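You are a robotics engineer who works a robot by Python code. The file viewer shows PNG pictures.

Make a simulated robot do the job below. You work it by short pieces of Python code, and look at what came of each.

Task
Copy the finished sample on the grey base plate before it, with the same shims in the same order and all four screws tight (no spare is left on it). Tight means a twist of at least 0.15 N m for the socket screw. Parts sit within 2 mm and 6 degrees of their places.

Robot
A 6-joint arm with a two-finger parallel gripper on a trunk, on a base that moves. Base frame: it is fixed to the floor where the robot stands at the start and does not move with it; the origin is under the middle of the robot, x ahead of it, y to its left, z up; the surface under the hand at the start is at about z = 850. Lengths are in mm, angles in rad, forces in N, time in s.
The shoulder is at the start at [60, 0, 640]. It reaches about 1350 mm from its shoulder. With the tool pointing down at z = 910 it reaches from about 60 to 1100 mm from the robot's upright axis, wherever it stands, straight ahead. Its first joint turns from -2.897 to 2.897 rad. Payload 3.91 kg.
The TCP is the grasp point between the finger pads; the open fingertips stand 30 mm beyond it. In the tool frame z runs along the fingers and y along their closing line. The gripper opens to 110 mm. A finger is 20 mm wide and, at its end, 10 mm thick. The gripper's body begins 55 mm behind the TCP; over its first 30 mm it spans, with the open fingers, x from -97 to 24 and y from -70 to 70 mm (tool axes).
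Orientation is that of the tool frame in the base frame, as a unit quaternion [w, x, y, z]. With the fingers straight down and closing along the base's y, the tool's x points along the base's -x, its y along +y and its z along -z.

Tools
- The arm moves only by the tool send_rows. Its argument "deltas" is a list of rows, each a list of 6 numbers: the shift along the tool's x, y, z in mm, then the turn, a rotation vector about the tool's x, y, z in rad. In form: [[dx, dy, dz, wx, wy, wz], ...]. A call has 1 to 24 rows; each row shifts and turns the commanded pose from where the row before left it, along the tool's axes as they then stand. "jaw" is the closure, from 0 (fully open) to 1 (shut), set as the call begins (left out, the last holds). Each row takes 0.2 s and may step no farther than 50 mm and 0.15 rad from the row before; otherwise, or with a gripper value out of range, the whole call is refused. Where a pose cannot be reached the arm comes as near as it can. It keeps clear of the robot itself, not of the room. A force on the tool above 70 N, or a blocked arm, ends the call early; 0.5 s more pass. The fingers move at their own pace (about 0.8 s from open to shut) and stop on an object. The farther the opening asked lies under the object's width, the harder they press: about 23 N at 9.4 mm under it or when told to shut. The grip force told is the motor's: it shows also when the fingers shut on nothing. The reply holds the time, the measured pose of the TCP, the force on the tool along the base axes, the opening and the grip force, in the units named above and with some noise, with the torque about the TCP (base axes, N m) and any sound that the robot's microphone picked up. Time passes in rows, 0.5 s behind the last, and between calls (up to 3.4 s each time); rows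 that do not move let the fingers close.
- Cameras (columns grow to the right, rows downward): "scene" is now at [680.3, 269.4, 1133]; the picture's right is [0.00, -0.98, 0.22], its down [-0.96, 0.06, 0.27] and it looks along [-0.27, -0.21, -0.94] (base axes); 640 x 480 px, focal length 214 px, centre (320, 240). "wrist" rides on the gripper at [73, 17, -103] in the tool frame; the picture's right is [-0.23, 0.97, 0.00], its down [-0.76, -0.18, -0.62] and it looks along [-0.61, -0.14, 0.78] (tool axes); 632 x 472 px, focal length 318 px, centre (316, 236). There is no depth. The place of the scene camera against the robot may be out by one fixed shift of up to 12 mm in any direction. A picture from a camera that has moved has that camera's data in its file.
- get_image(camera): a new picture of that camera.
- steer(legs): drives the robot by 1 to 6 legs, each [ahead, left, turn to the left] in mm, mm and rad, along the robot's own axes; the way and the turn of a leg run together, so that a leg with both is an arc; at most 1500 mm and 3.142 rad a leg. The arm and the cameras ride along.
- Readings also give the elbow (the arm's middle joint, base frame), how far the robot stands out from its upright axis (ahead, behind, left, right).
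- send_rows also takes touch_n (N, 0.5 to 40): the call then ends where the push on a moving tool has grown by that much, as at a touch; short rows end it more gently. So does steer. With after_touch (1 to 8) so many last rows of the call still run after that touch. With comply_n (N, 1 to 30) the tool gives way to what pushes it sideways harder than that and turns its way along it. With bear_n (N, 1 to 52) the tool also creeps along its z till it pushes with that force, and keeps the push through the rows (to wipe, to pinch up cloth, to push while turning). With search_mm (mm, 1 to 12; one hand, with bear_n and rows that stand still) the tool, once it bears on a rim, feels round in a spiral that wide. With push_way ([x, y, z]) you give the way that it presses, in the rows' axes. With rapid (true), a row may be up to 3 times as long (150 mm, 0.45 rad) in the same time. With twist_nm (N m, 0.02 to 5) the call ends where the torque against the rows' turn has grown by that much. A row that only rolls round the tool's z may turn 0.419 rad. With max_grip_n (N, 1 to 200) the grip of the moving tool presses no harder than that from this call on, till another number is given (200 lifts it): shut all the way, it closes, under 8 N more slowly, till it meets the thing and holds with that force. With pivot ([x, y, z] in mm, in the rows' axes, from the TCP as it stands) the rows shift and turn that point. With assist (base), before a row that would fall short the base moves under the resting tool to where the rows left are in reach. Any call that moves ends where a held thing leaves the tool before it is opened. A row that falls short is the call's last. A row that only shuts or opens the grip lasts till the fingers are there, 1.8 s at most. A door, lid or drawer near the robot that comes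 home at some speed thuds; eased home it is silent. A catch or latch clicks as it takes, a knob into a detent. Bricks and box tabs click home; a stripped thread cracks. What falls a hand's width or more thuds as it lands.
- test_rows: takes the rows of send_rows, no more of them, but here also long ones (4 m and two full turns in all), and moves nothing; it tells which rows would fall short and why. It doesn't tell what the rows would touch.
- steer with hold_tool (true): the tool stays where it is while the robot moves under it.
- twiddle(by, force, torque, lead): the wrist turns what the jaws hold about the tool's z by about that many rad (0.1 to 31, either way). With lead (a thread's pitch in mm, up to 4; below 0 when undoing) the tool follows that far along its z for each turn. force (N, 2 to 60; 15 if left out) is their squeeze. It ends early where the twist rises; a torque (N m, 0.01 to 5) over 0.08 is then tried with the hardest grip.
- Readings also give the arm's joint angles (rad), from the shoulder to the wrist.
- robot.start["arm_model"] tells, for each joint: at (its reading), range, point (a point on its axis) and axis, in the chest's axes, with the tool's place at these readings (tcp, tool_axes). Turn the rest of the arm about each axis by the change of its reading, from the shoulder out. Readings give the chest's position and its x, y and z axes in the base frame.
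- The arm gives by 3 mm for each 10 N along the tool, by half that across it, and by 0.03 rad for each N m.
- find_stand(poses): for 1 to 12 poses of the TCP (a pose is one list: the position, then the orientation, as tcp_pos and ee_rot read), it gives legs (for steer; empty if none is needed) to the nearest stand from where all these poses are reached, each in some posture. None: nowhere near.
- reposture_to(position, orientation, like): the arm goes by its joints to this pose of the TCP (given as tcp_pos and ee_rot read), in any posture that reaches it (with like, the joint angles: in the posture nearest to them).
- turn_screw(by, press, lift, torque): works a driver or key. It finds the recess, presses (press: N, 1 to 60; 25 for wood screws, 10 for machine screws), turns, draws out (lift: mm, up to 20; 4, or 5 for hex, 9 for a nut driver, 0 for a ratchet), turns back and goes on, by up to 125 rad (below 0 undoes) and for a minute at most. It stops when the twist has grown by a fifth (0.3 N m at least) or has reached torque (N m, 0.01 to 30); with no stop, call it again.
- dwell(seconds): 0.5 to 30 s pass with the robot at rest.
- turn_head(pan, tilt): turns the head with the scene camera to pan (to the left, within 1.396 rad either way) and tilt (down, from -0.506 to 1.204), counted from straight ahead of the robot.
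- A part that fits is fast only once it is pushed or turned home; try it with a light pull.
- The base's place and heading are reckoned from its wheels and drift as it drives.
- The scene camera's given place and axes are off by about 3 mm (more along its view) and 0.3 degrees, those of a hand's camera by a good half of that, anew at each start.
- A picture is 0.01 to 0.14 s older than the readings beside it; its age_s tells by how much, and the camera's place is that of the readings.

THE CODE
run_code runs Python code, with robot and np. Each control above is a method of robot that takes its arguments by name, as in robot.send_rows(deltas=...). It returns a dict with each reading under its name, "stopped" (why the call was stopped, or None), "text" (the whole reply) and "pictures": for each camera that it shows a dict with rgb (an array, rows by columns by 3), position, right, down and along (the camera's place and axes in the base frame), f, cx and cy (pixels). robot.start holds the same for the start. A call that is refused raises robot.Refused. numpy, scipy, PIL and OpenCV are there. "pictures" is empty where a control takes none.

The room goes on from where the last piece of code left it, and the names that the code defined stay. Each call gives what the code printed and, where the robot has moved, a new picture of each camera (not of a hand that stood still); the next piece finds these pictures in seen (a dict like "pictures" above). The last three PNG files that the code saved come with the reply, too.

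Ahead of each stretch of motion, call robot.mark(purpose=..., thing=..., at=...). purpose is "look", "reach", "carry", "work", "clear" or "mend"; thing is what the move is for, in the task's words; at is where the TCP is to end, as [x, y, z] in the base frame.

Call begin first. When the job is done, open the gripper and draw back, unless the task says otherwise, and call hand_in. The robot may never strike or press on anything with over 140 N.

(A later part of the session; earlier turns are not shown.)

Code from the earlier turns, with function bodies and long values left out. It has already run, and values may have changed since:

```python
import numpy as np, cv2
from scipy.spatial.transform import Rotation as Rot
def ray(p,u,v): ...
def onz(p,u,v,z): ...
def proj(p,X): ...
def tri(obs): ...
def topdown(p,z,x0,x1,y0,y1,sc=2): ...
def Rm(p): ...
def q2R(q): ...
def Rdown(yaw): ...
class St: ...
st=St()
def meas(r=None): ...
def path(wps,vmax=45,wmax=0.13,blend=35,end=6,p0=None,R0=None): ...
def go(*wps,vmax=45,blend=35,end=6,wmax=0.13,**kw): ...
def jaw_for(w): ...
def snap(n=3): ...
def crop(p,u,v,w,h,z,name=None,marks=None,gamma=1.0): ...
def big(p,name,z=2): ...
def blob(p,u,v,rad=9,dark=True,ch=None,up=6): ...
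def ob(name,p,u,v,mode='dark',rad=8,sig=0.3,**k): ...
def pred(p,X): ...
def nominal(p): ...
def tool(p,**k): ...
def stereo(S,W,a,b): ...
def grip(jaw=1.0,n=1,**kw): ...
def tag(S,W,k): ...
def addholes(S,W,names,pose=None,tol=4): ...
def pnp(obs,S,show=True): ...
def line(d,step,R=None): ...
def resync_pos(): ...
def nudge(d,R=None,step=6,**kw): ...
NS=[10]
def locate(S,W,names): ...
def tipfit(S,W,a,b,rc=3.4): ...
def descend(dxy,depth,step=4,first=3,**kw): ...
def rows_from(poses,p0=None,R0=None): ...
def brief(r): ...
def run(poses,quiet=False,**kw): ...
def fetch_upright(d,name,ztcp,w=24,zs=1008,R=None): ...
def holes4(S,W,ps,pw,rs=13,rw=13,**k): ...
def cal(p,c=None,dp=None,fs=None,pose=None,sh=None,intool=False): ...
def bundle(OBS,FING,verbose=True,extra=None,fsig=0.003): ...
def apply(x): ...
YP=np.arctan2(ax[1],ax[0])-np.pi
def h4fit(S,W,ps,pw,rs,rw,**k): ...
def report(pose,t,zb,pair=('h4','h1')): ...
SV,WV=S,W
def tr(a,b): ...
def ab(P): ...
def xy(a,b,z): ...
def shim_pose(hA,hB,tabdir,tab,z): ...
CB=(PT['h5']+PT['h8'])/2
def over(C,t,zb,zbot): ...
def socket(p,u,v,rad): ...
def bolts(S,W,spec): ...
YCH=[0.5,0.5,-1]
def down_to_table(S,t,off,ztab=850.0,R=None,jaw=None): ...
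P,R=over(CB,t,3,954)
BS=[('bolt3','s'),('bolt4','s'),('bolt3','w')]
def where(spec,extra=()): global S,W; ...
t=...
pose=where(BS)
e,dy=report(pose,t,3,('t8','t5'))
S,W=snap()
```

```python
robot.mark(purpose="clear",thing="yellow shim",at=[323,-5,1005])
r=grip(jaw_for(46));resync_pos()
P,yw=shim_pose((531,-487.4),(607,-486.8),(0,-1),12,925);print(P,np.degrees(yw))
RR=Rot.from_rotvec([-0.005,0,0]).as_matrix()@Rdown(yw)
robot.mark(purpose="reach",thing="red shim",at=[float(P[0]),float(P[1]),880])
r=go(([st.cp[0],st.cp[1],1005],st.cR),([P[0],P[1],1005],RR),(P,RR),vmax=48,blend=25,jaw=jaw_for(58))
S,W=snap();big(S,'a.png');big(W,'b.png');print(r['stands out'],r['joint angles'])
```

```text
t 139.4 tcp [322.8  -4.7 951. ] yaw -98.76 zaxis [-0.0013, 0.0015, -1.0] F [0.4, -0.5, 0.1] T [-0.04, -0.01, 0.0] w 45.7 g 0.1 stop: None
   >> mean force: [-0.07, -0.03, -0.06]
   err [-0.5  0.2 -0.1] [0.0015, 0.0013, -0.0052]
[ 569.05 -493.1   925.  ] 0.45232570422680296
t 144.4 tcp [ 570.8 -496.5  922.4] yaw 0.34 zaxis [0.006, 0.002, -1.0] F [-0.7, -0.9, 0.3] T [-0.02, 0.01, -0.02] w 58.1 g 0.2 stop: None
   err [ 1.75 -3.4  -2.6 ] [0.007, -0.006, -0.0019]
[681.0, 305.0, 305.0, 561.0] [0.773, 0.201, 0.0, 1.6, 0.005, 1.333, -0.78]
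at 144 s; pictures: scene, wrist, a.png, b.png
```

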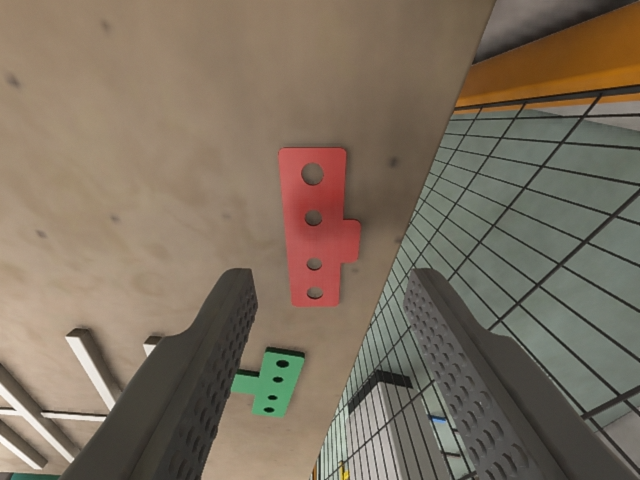

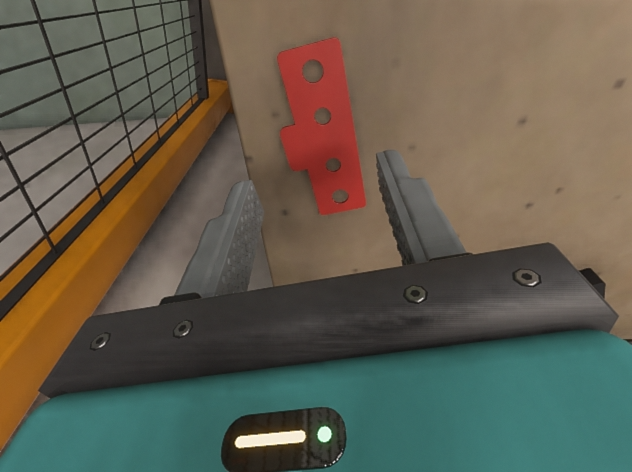

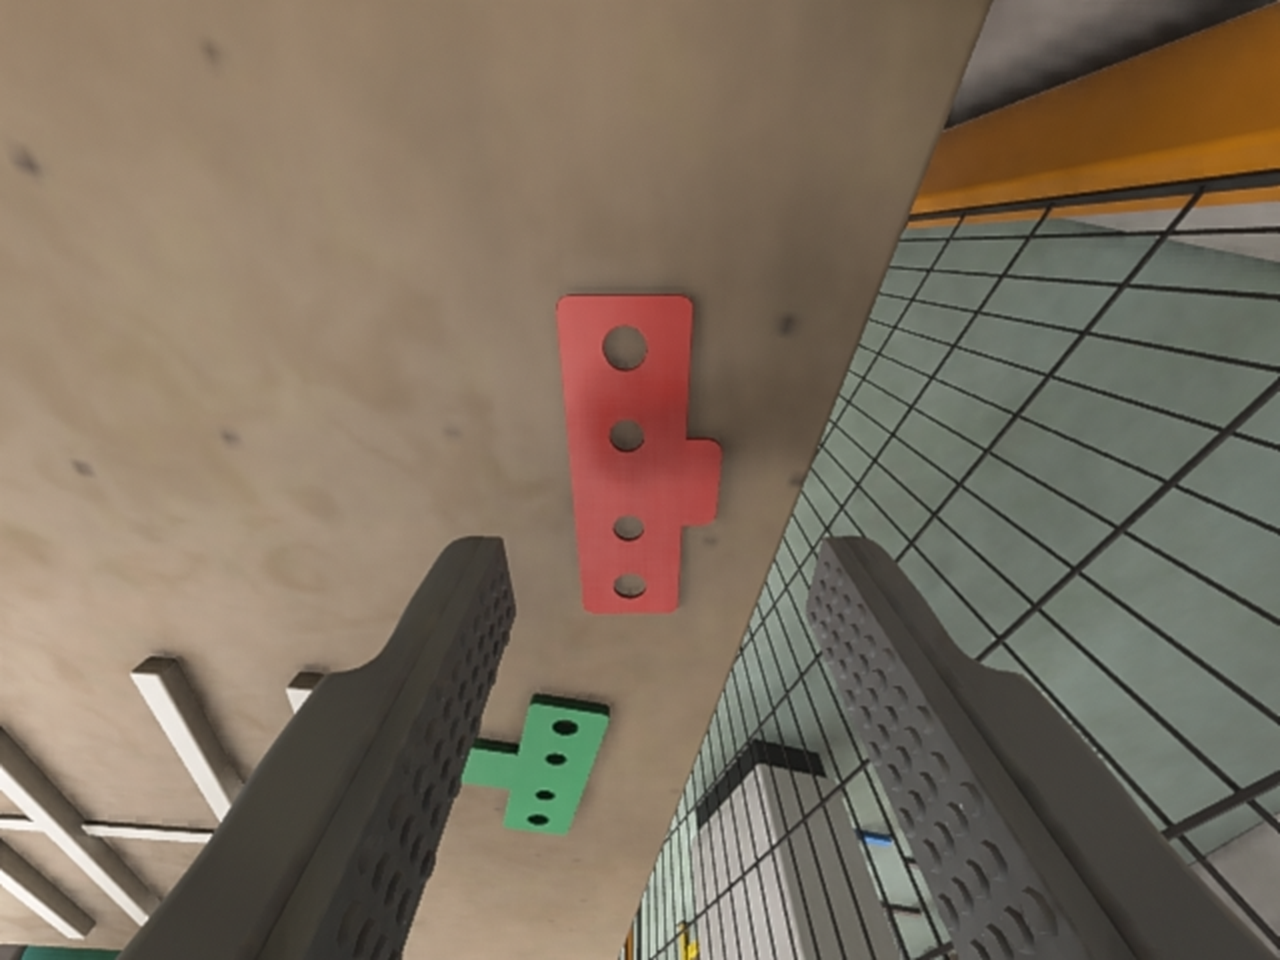

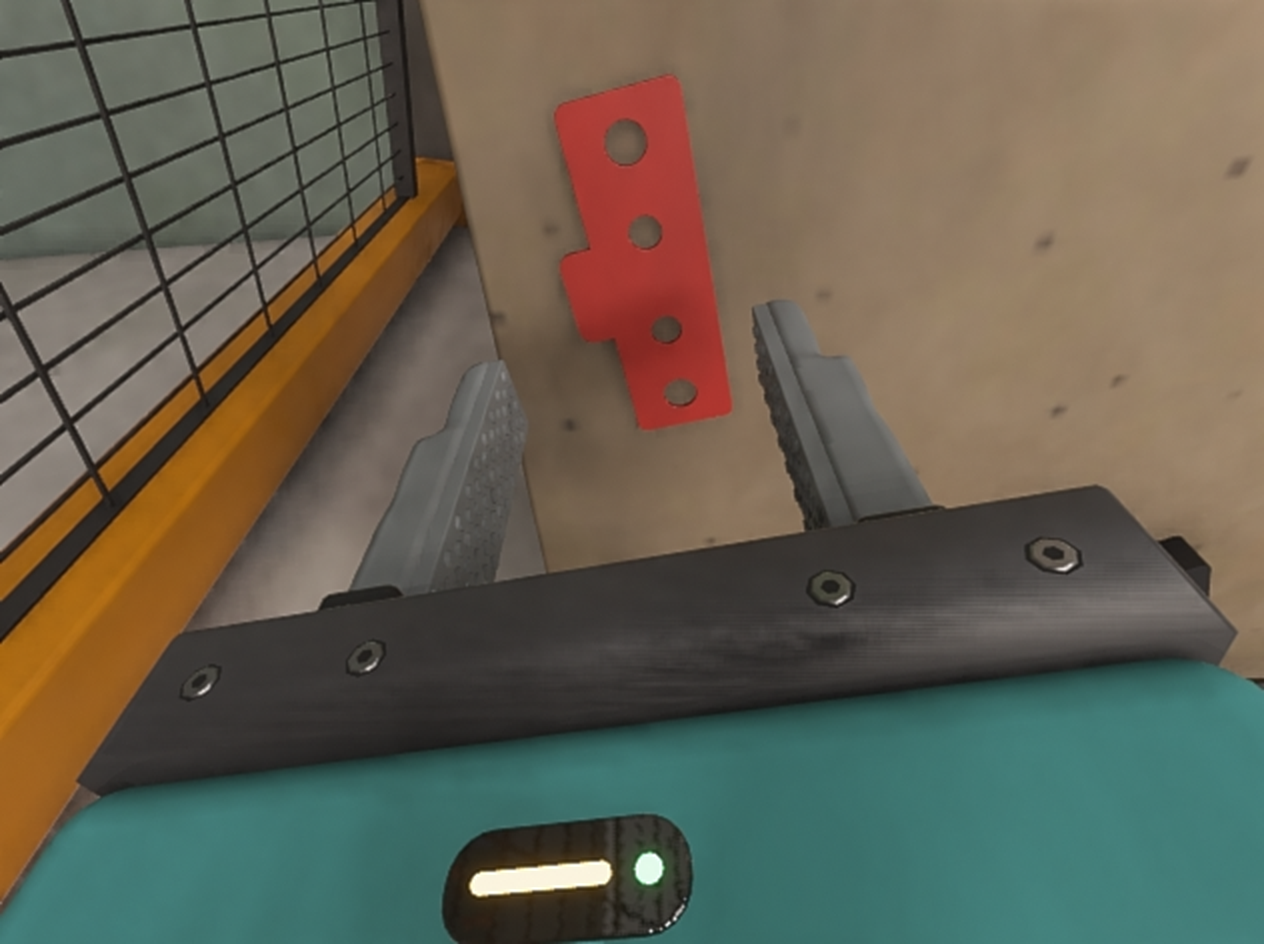

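```python
NS[0]+=1;tag(S,W,NS[0])
RCH=[1,-1,0]
t=h4fit(S,W,[(312.5,174),(313.5,218),(314.3,264),(315,293)],[(340.5,196.5),(333,165),(322.7,116),(313,71)],[14,12,11,11],[11,11,12,14],ch=RCH)
print('top',S['tcp']+S['R']@t[:3])
q=tool(S);te=onz(q,359.3,241,t[2]);bk=onz(q,284.8,230,t[2]);print('tab end',te,'back',bk)
for a,b in(((394,162),(285,212.5)),((115,218.5),(522.5,120.5)),((41,233.5),(620,83))):
    A=blob(S,*a,7);B=blob(W,*b,8);X,e=stereo(S,W,A[:2],B[:2]);print('speck',S['tcp']+S['R']@X,e)
RR=Rot.from_rotvec([0,0.004,0]).as_matrix()@RR
r=down_to_table(S,t,[0,(te[1]+bk[1])/2-t[1],0],R=RR,jaw=jaw_for(53))
```

```text
part centre [ 2.93  7.82 72.13] yaw -0.08 pitch 0.21 deg res [-0.02 -0.13 -0.2  -0.13 -0.04  0.02 -0.06  0.1  -0.1   0.12 -0.03  0.07 -0.16 -0.08 -0.07 -0.16]
top [ 568.25 -488.56  850.27]
tab end [  2.14 -18.02  72.13] back [-4.86 23.78 72.13]
speck [ 611.57 -527.32  848.87] [[-0.0, 0.0], [-0.0, 0.0]]
speck [ 581.66 -379.68  849.04] [[-0.0, -0.0], [-0.0, -0.0]]
speck [ 572.02 -333.8   849.27] [[-0.2, -0.0], [-0.1, -0.1]]
t 145.6 tcp [ 565.2 -491.9  889.5] yaw 0.34 zaxis [0.004, 0.002, -1.0] F [-0.1, -1.2, 0.7] T [0.0, -0.02, -0.02] w 53.0 g 0.1 stop: None
   err [-3.08  1.59  2.5 ] [0.007, -0.008, -0.0019]
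t 147.4 tcp [ 569.3 -493.7  880.4] yaw 0.34 zaxis [-0.008, 0.004, -1.0] F [-0.5, 0.0, -0.1] T [-0.02, 0.04, 0.01] w 53.0 g 0.1 stop: stopped in row 6: the force on the tool changed by as much as was asked; the commanded pose now lies on the row's line, as far along as the tool got
   err [0. 0. 0.] [0.009, 0.004, -0.0019]
t 148.0 tcp [ 569.2 -493.6  880.2] yaw 0.23 zaxis [-0.006, 0.002, -1.0] F [0.1, -0.7, 2.2] T [-0.08, -0.06, 0.03] w 53.0 g 0.0 stop: None
   >> mean force: [-0.19, -0.19, 0.45]
at 148 s; pictures: scene, wrist
```

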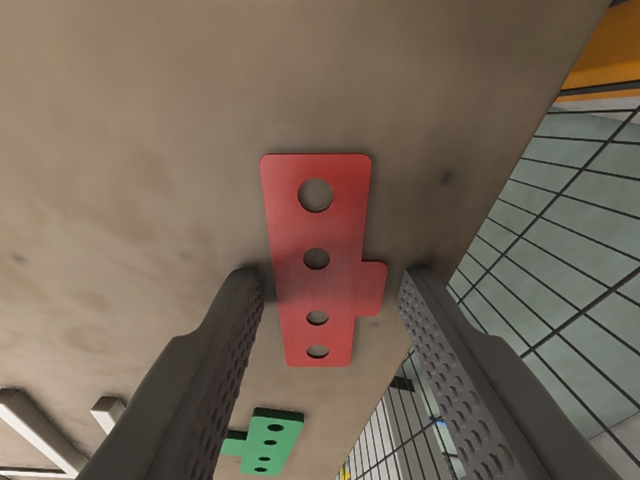

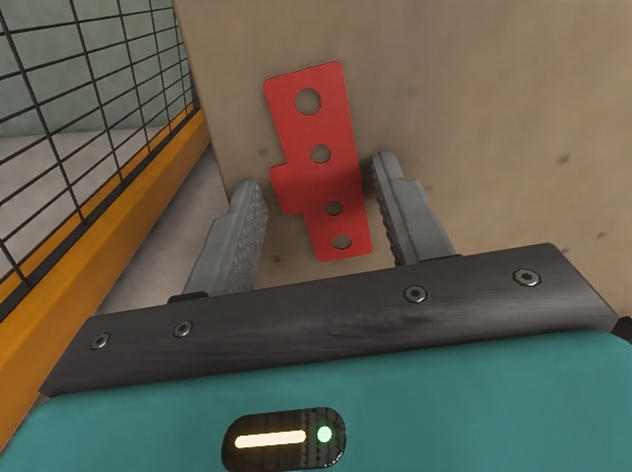

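```python
r=run([(st.cp+[0,0,-0.7],st.cR)],jaw=1.0)
r=grip(1.0,n=2)
robot.mark(purpose="carry",thing="red shim onto the orange stack",at=[323,24,953])
r=run(line([0,0,22],5))
S,W=snap()
```

```text
t 149.0 tcp [ 569.  -494.   880.1] yaw 0.34 zaxis [0.0, 0.0, -1.0] F [0.1, 0.0, 5.9] T [-0.02, -0.05, 0.02] w 40.8 g 22.6 stop: None
   err [-0.2 -0.4  0.6] [0.005, -0.004, -0.0019]
t 149.5 tcp [ 569.  -494.   880.1] yaw 0.34 zaxis [0.0, 0.0, -1.0] F [0.2, 0.1, 6.6] T [0.0, -0.07, 0.01] w 40.8 g 23.0 stop: None
   >> mean force: [-0.09, 0.01, 6.41]
   err [-0.2 -0.4  0.6] [0.005, -0.004, -0.0019]
t 150.9 tcp [ 568.4 -493.3  899.9] yaw 0.46 zaxis [-0.004, -0.0, -1.0] F [0.0, 0.3, -1.1] T [-0.01, 0.0, -0.01] w 40.8 g 22.9 stop: None
   err [-0.8  0.3 -1.6] [0.005, 0.0, 0.0001]
at 151 s; pictures: scene, wrist
```

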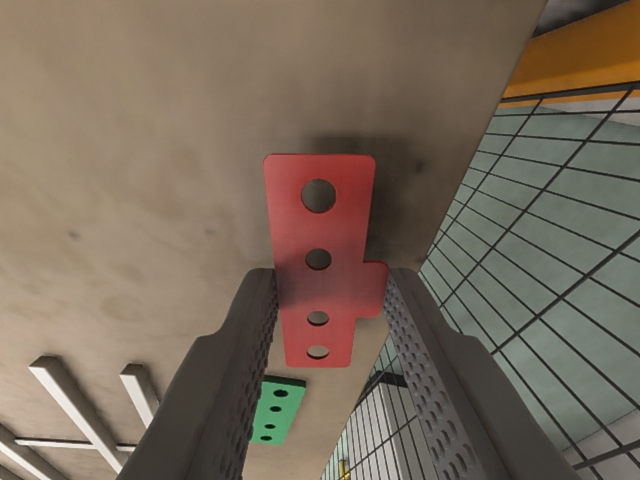

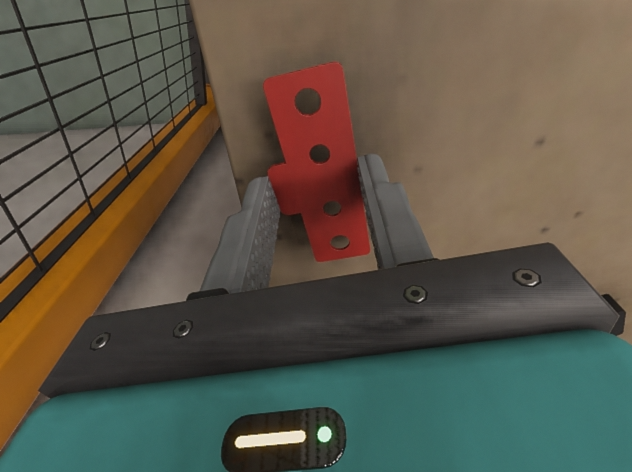

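```python
NS[0]+=1;tag(S,W,NS[0])
t=h4fit(S,W,[(318.5,195.5),(318.3,259),(318,318),(318,352)],[(340.5,242),(332.3,208.5),(319.5,154),(308,101.5)],[22,17,14,14],[12,12,14,18],ch=RCH)
P,R=over(CB,t,2,954);print(P)
resync_pos()
r=go(([st.cp[0]-15,st.cp[1]+25,1000],st.cR),([P[0],P[1],1000],R),(P,R),vmax=36,wmax=0.11,blend=30)
S,W=snap();big(S,'a.png');big(W,'b.png')
```

```text
part centre [ 0.65  4.98 29.11] yaw 0.61 pitch -0.02 deg res [-0.05  0.18 -0.22 -0.14  0.04 -0.12 -0.01  0.08 -0.13 -0.09 -0.17  0.26 -0.1  -0.1   0.05  0.07]
[323.06  23.47 985.11]
t 156.3 tcp [324.6  24.5 986.7] yaw -98.19 zaxis [0.0058, 0.0024, -1.0] F [0.1, -0.6, -0.6] T [0.02, -0.03, 0.02] w 40.8 g 23.1 stop: None
   err [1.54 1.03 1.59] [0.0024, -0.0058, -0.0002]
at 156 s; pictures: scene, wrist, a.png, b.png
```

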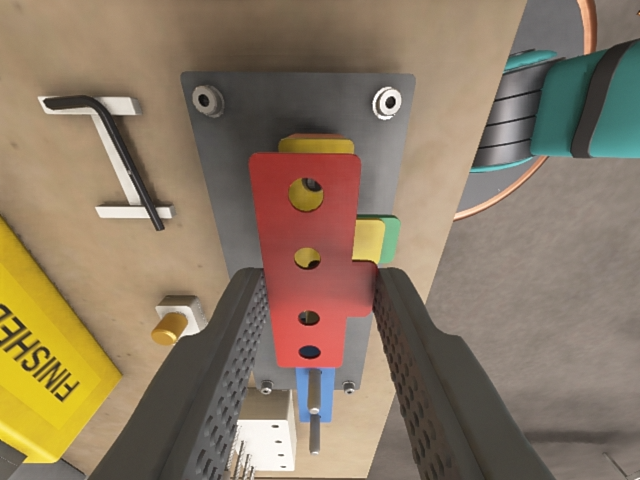

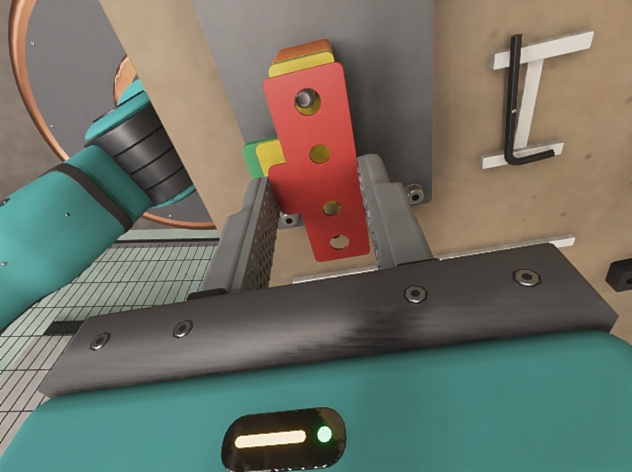

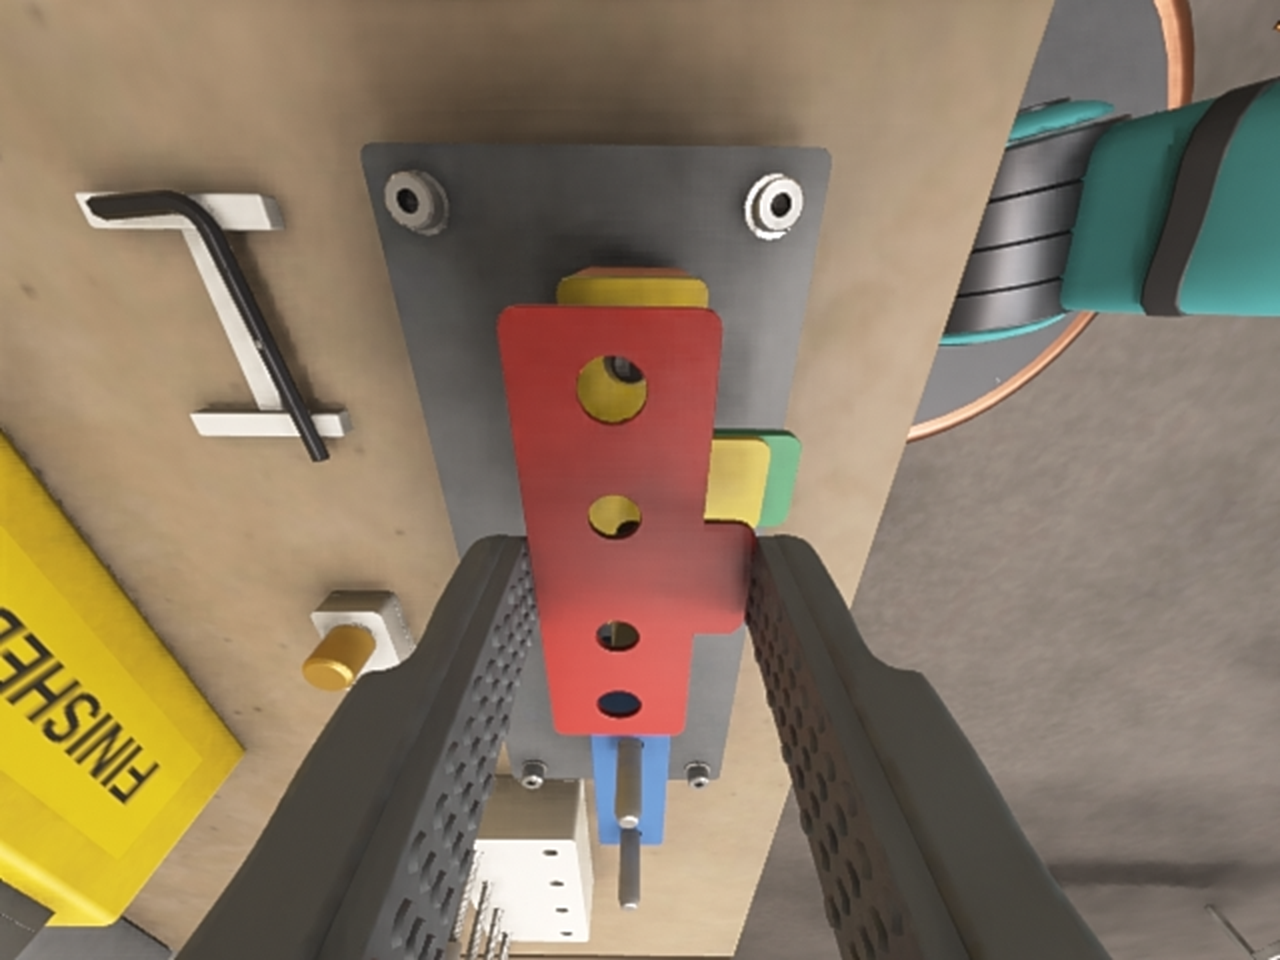

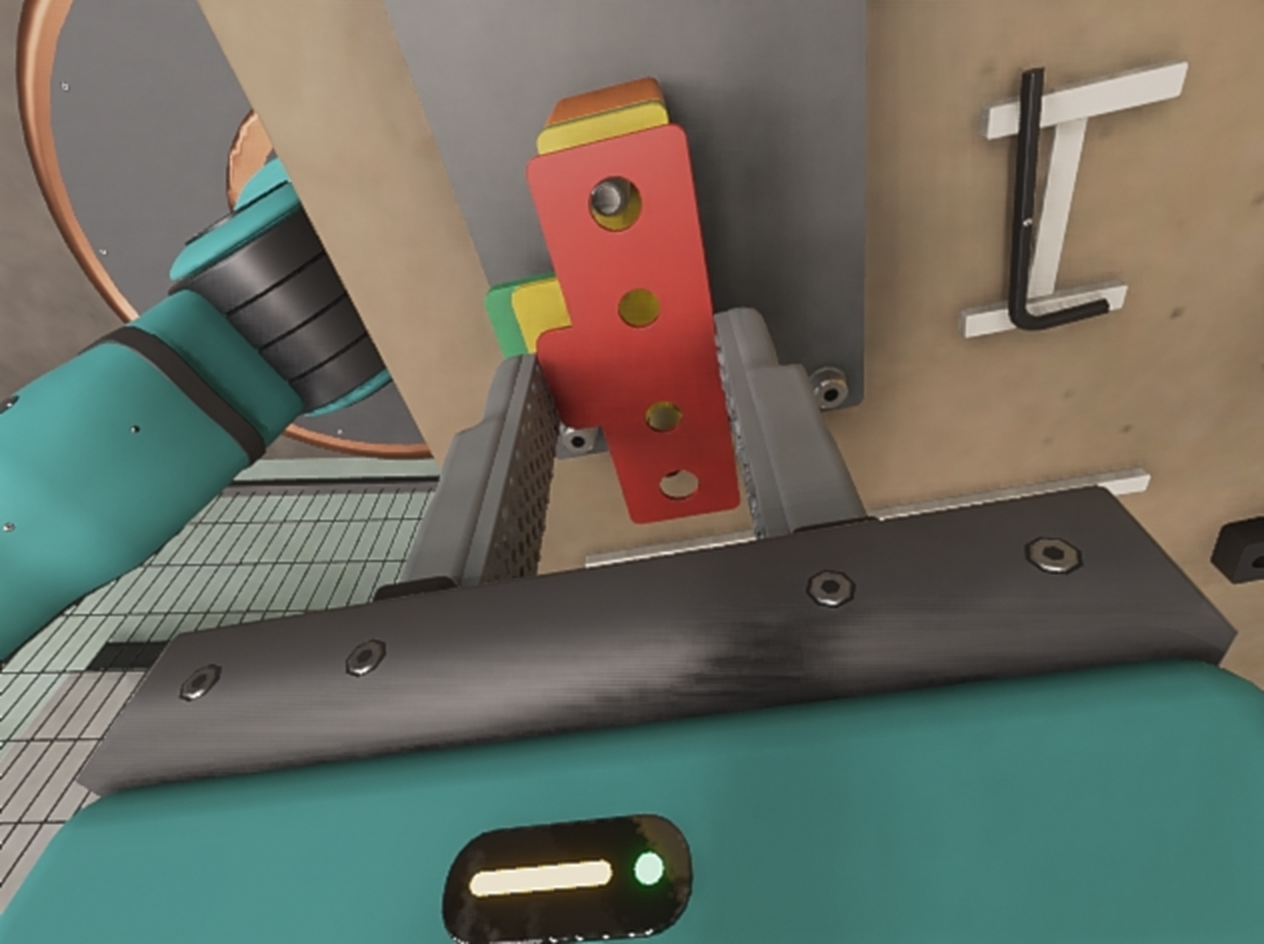

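```python
NS[0]+=1;tag(S,W,NS[0])
BS=[('bolt3','s'),('bolt4','s'),('bolt3','w'),('bolt4','w')]
pose=where(BS,[('t4',S,314.5,411,.8)])
t=h4fit(S,W,[(306,194.5),(307.3,258.3),(309,318),(309.7,352)],[(339.5,242),(331.7,208.3),(319.5,153.7),(307.7,101.5)],[None]*4,[None]*4)
e,dy=report(pose,t,2,('t8','t5'))
r=nudge([e[0],e[1],-4],R=Rot.from_euler('z',dy).as_matrix()@st.cR if abs(dy)>0.004 else None)
S,W=snap();NS[0]+=1;tag(S,W,NS[0]);pose=where(BS[:3]);e,dy=report(pose,t,2,('t8','t5'))
```

```text
[('bolt3', 's', 203.8, 100.5), ('bolt4', 's', 390.6, 102.6), ('bolt3', 'w', 415.5, 197.5), ('bolt4', 'w', 289.1, 221.0)]
pnp 5 d [-0.06 -0.83 -0.25] [ 5.24  0.73 -0.47] rms 0.10336353414608716 []
part centre [ 0.64  4.86 29.14] yaw 0.60 pitch 0.12 deg res [ 0.05  0.3   0.21 -0.09 -0.11 -0.2  -0.01  0.08  0.11  0.04  0.19 -0.19  0.03  0.11 -0.03  0.18]
t8 hole bottom at [323.79 -13.69 954.94] needs [-1.55 -0.44]
t5 hole bottom at [335.43  61.41 955.74] needs [-1.52 -0.47]
dyaw -0.03 deg normal [0.0054, 0.0098, -0.9999]
t 157.0 tcp [322.4  23.5 982.3] yaw -98.19 zaxis [0.0058, 0.0024, -1.0] F [0.8, -0.2, -0.5] T [0.04, 0.0, -0.01] w 40.8 g 23.2 stop: None
   err [0.87 0.49 1.19] [0.0024, -0.0058, -0.0002]
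[('bolt3', 's', 195.9, 102.7), ('bolt4', 's', 388.8, 104.8), ('bolt3', 'w', 420.0, 199.2)]
pnp 3 d [-0.21 -0.33 -1.19] [0.18 0.72 0.41] rms 0.10333700971469 []
t8 hole bottom at [321.47 -14.36 949.79] needs [0.77 0.23]
t5 hole bottom at [333.05  60.76 950.21] needs [0.87 0.18]
dyaw -0.08 deg normal [0.0054, 0.0047, -1.0]
at 157 s; pictures: scene, wrist
```

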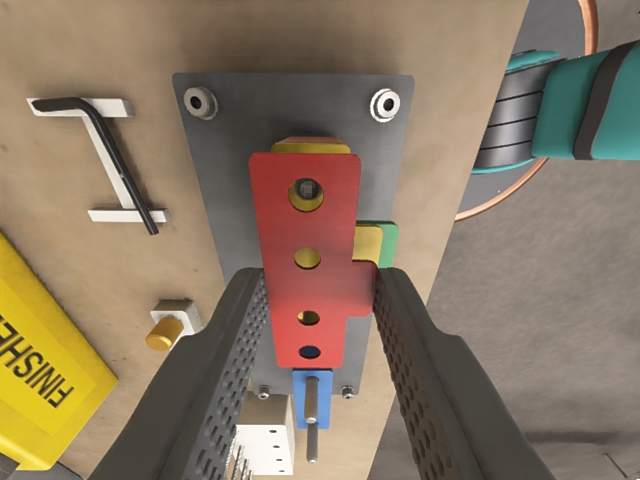

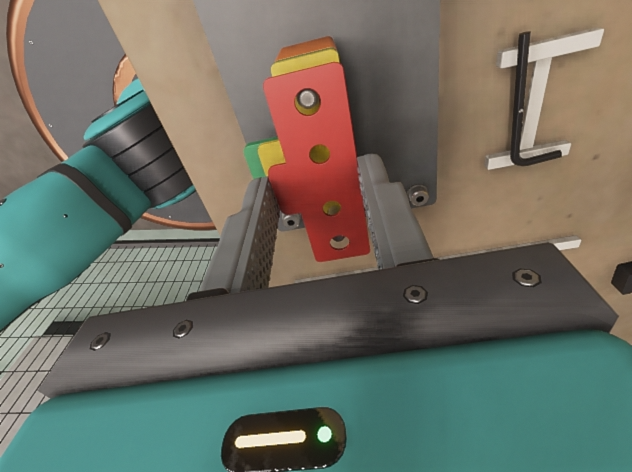

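```python
r=descend(e*0.7,35,step=3,first=0.5,touch_n=3)
S,W=snap()
```

```text
t 160.1 tcp [323.1  22.6 953.3] yaw -98.19 zaxis [0.0074, 0.0037, -1.0] F [-0.2, 0.7, -0.3] T [0.02, 0.06, 0.0] w 40.8 g 23.4 stop: stopped in row 13: the force on the tool changed by as much as was asked; the commanded pose now lies on the row's line, as far along as the tool got
   err [0. 0. 0.] [0.0037, -0.0074, -0.0002]
at 160 s; pictures: scene, wrist
```

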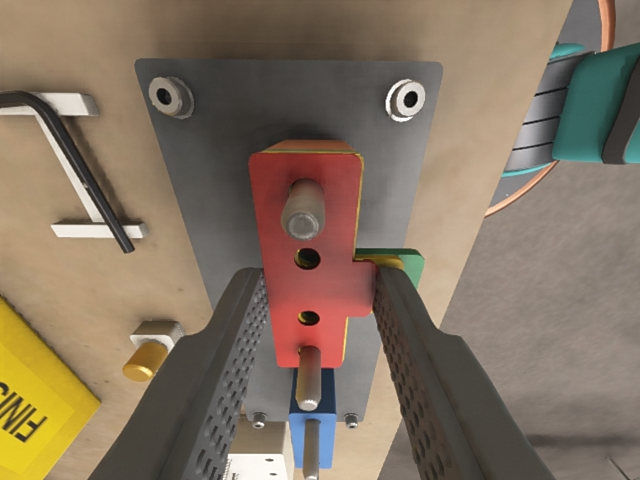

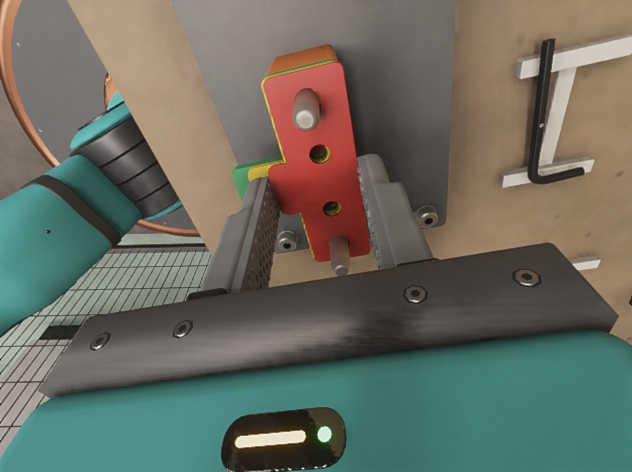

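```python
robot.mark(purpose="clear",thing="red shim",at=[323,23,1005])
r=grip(jaw_for(54));resync_pos()
P,yw=shim_pose((753.7,-385.7),(734.5,-312.1),(-1,0),39,935);print(P,np.degrees(yw),ab(P))
RK=Rdown(yw)
robot.mark(purpose="reach",thing="black bracket",at=[float(P[0]),float(P[1]),882])
r=go(([st.cp[0],st.cp[1],1005],st.cR),([560,-300,1005],RK),([P[0]-10,P[1],990],RK),(P,RK),vmax=46,blend=30,jaw=jaw_for(88))
S,W=snap();big(S,'a.png');big(W,'b.png');print(r['stands out'],r['joint angles'])
```

```text
t 160.9 tcp [323.2  22.5 953.3] yaw -98.19 zaxis [0.0045, 0.0039, -1.0] F [-0.3, 0.3, 1.1] T [-0.03, 0.06, -0.01] w 54.1 g 0.1 stop: None
   >> mean force: [-0.16, -0.04, 0.89]
   err [ 0.1 -0.1  0. ] [0.0039, -0.0045, -0.0002]
[ 725.23 -353.82  935.  ] -75.3791260113683 [ 770.82 -238.71  935.  ]
t 165.4 tcp [ 725.9 -354.4  934. ] yaw -75.62 zaxis [0.004, 0.0019, -1.0] F [-0.2, 0.9, -0.2] T [0.03, 0.04, 0.0] w 88.2 g 0.0 stop: None
   err [ 0.67 -0.58 -1.  ] [0.0019, -0.004, -0.0042]
[786.0, 305.0, 305.0, 471.0] [0.49, 0.271, 0.0, 1.487, 0.003, 1.379, 0.829]
at 165 s; pictures: scene, wrist, a.png, b.png
```

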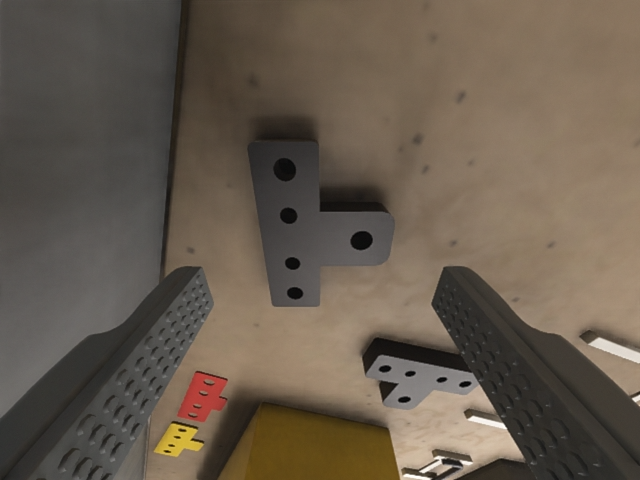

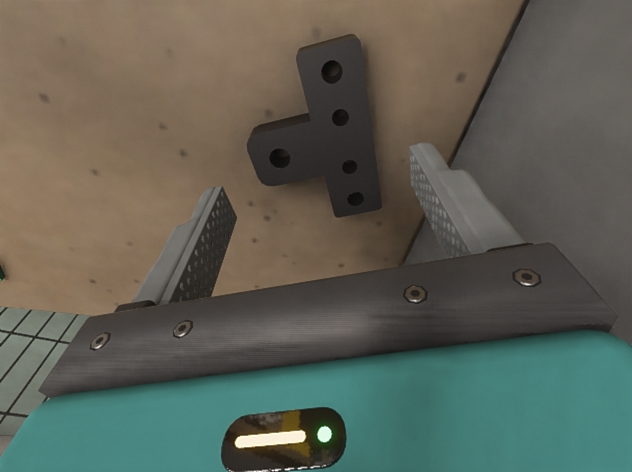

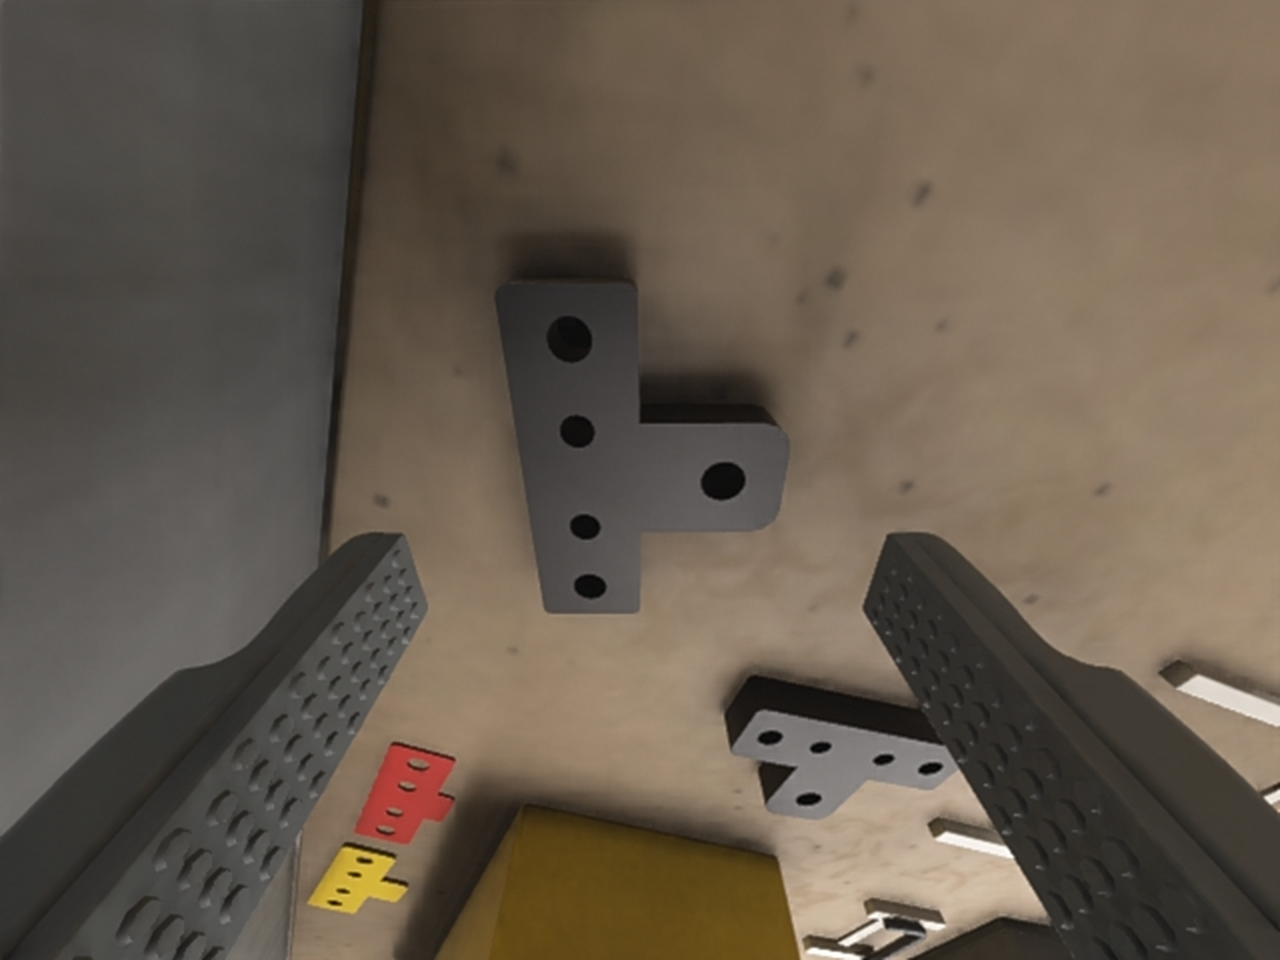

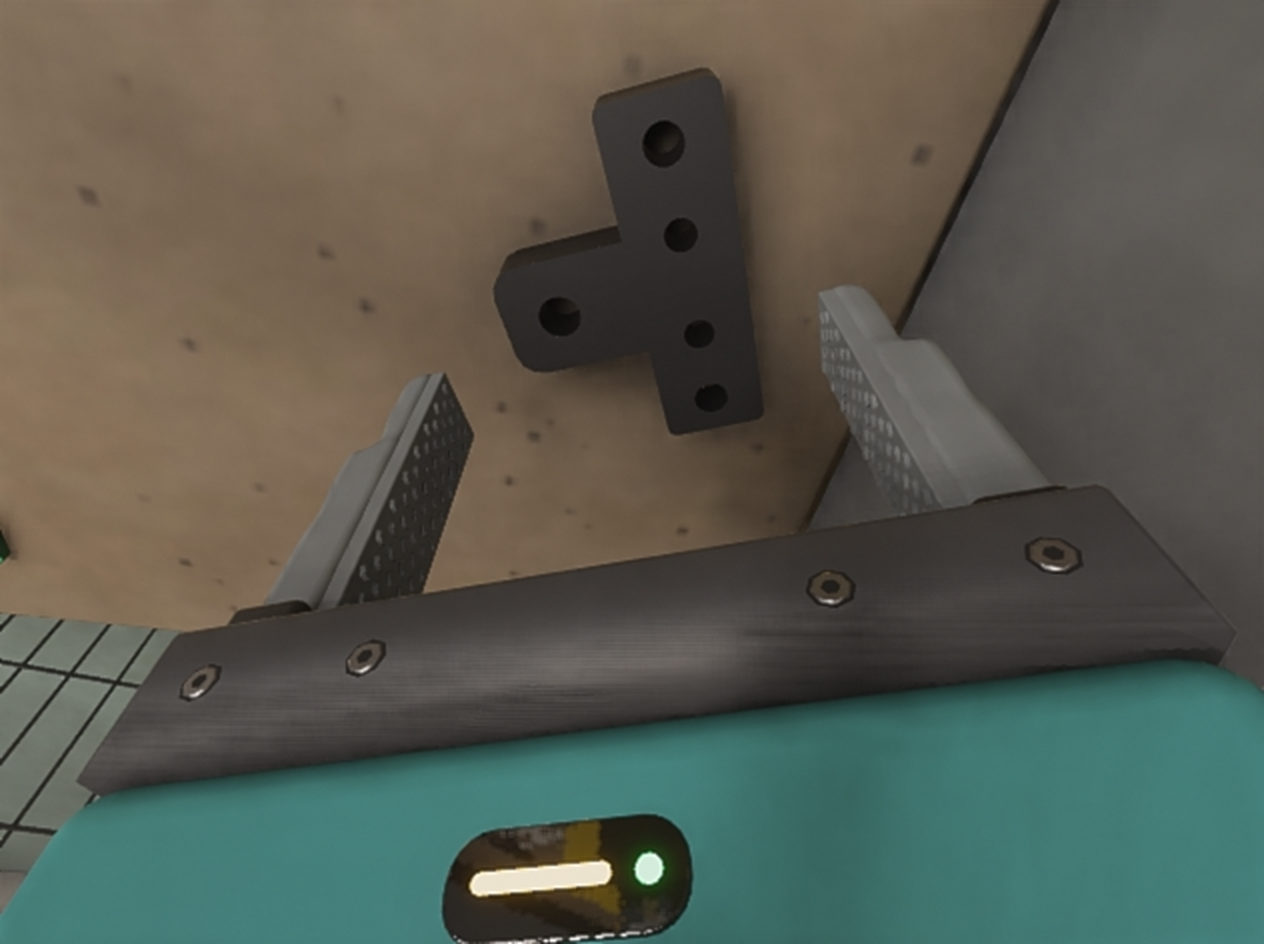

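```python
NS[0]+=1;tag(S,W,NS[0]);SK,WK=S,W
t=h4fit(S,W,[(284.7,169.5),(288.5,215.5),(292.5,263.3),(295,293.3)],[(355.5,199),(349.5,166.7),(340.3,117.3),(331.7,71.7)],[14,12,11,11],[11,11,12,14])
print('top',S['tcp']+S['R']@t[:3])
def rim(p,u,v,rad,z,pose=None,**k):
    b=blob(p,u,v,rad,**k);q=cal(p,pose=pose);c=onz(q,b[0],b[1],z)
    J=np.array([proj(q,c+d)-proj(q,c-d) for d in([.5,0,0],[0,.5,0])])
    return c,np.sqrt(b[2][0]*b[2][1]/abs(np.linalg.det(J)))
zt=(S['tcp']+S['R']@t[:3])[2]
print('bore1',rim(S,361.5,240.5,15,zt),'dowel hole',rim(S,284.7,169.5,14,zt),'screw hole',rim(S,288.5,215.5,12,zt))
print('bore2',rim(S,404,399.5,8,zt),rim(S,384.7,368.7,8,zt),rim(S,465,384,8,zt),rim(SV,270,262.7,7,865.2),rim(SV,156.7,168.3,8,865.2))
q=tool(S);te=onz(q,392.3,240,t[2]);bk=onz(q,260,230,t[2]);print('arm end',te,'back',bk)
cS=cal(S)
print('red2',[ab(onz(cS,u/2,v/2,851.5)) for u,v in((418,764),(407,786),(394,812),(386,830))])
print('yel2',[ab(onz(cS,u/2,v/2,852.5)) for u,v in((365,861),(355,875),(343,891),(335,903))])
print('wall',[ab(onz(cS,u/2,v/2,849.5)) for u,v in((378,10),(345,330),(330,540))],'plinth corner',ab(onz(cS,524/2,806/2,849.5)))
Pw=S['tcp']+S['R']@(t[:3]+[0,(te[1]+bk[1])/2-t[1],0]);resync_pos()
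r=go(([Pw[0],Pw[1],905],RK),([Pw[0],Pw[1],884],RK),vmax=22,blend=5,jaw=jaw_for(82))
r=grip(1.0)
robot.mark(purpose="carry",thing="black bracket onto the orange stack",at=[347.6,20.2,958])
r=run(line([-4,0,25],6))
S,W=snap()
```

```text
part centre [ 1.   17.27 68.57] yaw -0.28 pitch -0.25 deg res [ 0.03 -0.04  0.   -0.05  0.06  0.02  0.07  0.04  0.02  0.03  0.05  0.03  0.05 -0.03  0.03 -0.08]
top [ 742.66 -349.01  865.51]
bore1 (array([ 705.09, -359.01,  865.51]), np.float64(11.954941158078674)) dowel hole (array([ 752.3 , -385.72,  865.51]), np.float64(10.37267026957509)) screw hole (array([ 746.46, -363.47,  865.51]), np.float64(8.917243423708179))
bore2 (array([ 610.73, -210.55,  865.51]), np.float64(10.964360352210951)) (array([ 646.46, -250.94,  865.51]), np.float64(9.601705970130533)) (array([ 571.26, -247.62,  865.51]), np.float64(9.342355690385652)) (array([ 611.15, -209.49,  865.2 ]), np.float64(11.248985338724198)) (array([ 706.18, -359.44,  865.2 ]), np.float64(12.080584510942916))
arm end [  0.41 -38.42  68.57] back [-5.78 33.27 68.57]
red2 [array([807.74, -42.04, 851.5 ]), array([809.65, -19.14, 851.5 ]), array([812.16,  10.82, 851.5 ]), array([813.54,  33.47, 851.5 ])]
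yel2 [array([820.07,  75.94, 852.5 ]), array([823.75,  98.9 , 852.5 ]), array([828.64, 127.46, 852.5 ]), array([831.97, 150.29, 852.5 ])]
wall [array([ 858.82, -307.39,  849.5 ]), array([ 859.59, -241.05,  849.5 ]), array([ 858.35, -166.34,  849.5 ])] plinth corner [748.26 -19.4  849.5 ]
t 166.7 tcp [ 721.5 -353.6  888.1] yaw -75.62 zaxis [0.0037, 0.0047, -1.0] F [0.1, -0.3, 0.0] T [-0.03, 0.01, -0.01] w 82.0 g 0.1 stop: None
   err [-1.93  0.34  4.1 ] [0.0047, -0.0037, -0.0042]
t 167.6 tcp [ 721.4 -353.7  887.8] yaw -75.62 zaxis [0.0009, 0.0044, -1.0] F [0.0, -0.3, 0.2] T [-0.08, -0.05, 0.04] w 71.4 g 23.4 stop: None
   >> mean force: [-0.1, -0.07, 0.47]
   err [-2.03  0.24  3.8 ] [0.0044, -0.0009, -0.0042]
t 169.0 tcp [ 718.2 -353.9  910. ] yaw -75.71 zaxis [-0.0019, 0.004, -1.0] F [0.0, 0.7, -4.8] T [-0.03, 0.08, 0.0] w 71.4 g 23.3 stop: None
   err [-1.23  0.04  1.  ] [0.004, 0.0019, -0.0058]
at 169 s; pictures: scene, wrist
```

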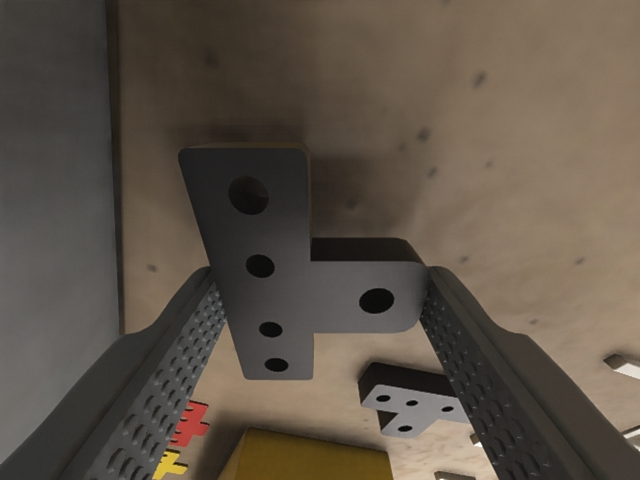

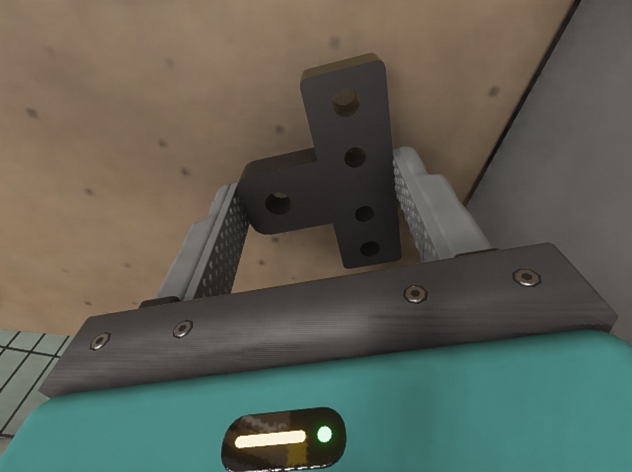

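```python
NS[0]+=1;tag(S,W,NS[0])
t=h4fit(S,W,[(248.7,195),(260.3,266),(270.3,329.5),(276.3,365)],[(370.5,248.5),(365,214),(355,157),(345.5,101.5)],[None,17,14,14],[12,12,14,None])
def over(C,t,zb,zbot,flip=False):
    R=Rdown(YP+t[3]+(np.pi if flip else 0));P=np.array([C[0],C[1],zbot])-R@(t[:3]+[0,0,zb]);return P,R
P,R=over(CB,t,16,954,True);print(P)
resync_pos()
r=go(([st.cp[0]-40,st.cp[1]+10,1015],st.cR),([480,-200,1015],Rdown(np.radians(-5))),([P[0],P[1],1015],R),(P,R),vmax=44,wmax=0.14,blend=30)
S,W=snap();big(S,'a.png');big(W,'b.png')
```

```text
part centre [-0.99 20.11 21.42] yaw 0.06 pitch -0.29 deg res [-0.09  0.59  0.26 -0.14  0.18 -0.11  0.2  -0.05  0.09 -0.11 -0.02 -0.15  0.12 -0.36  0.51  0.98]
[347.81  19.37 991.42]
t 175.8 tcp [348.6  19.2 992.1] yaw 81.24 zaxis [0.0072, 0.0009, -1.0] F [0.4, 0.0, -4.8] T [0.01, -0.06, 0.02] w 71.4 g 23.1 stop: None
   err [ 0.79 -0.17  0.68] [0.0009, -0.0072, -0.0006]
at 176 s; pictures: scene, wrist, a.png, b.png
```

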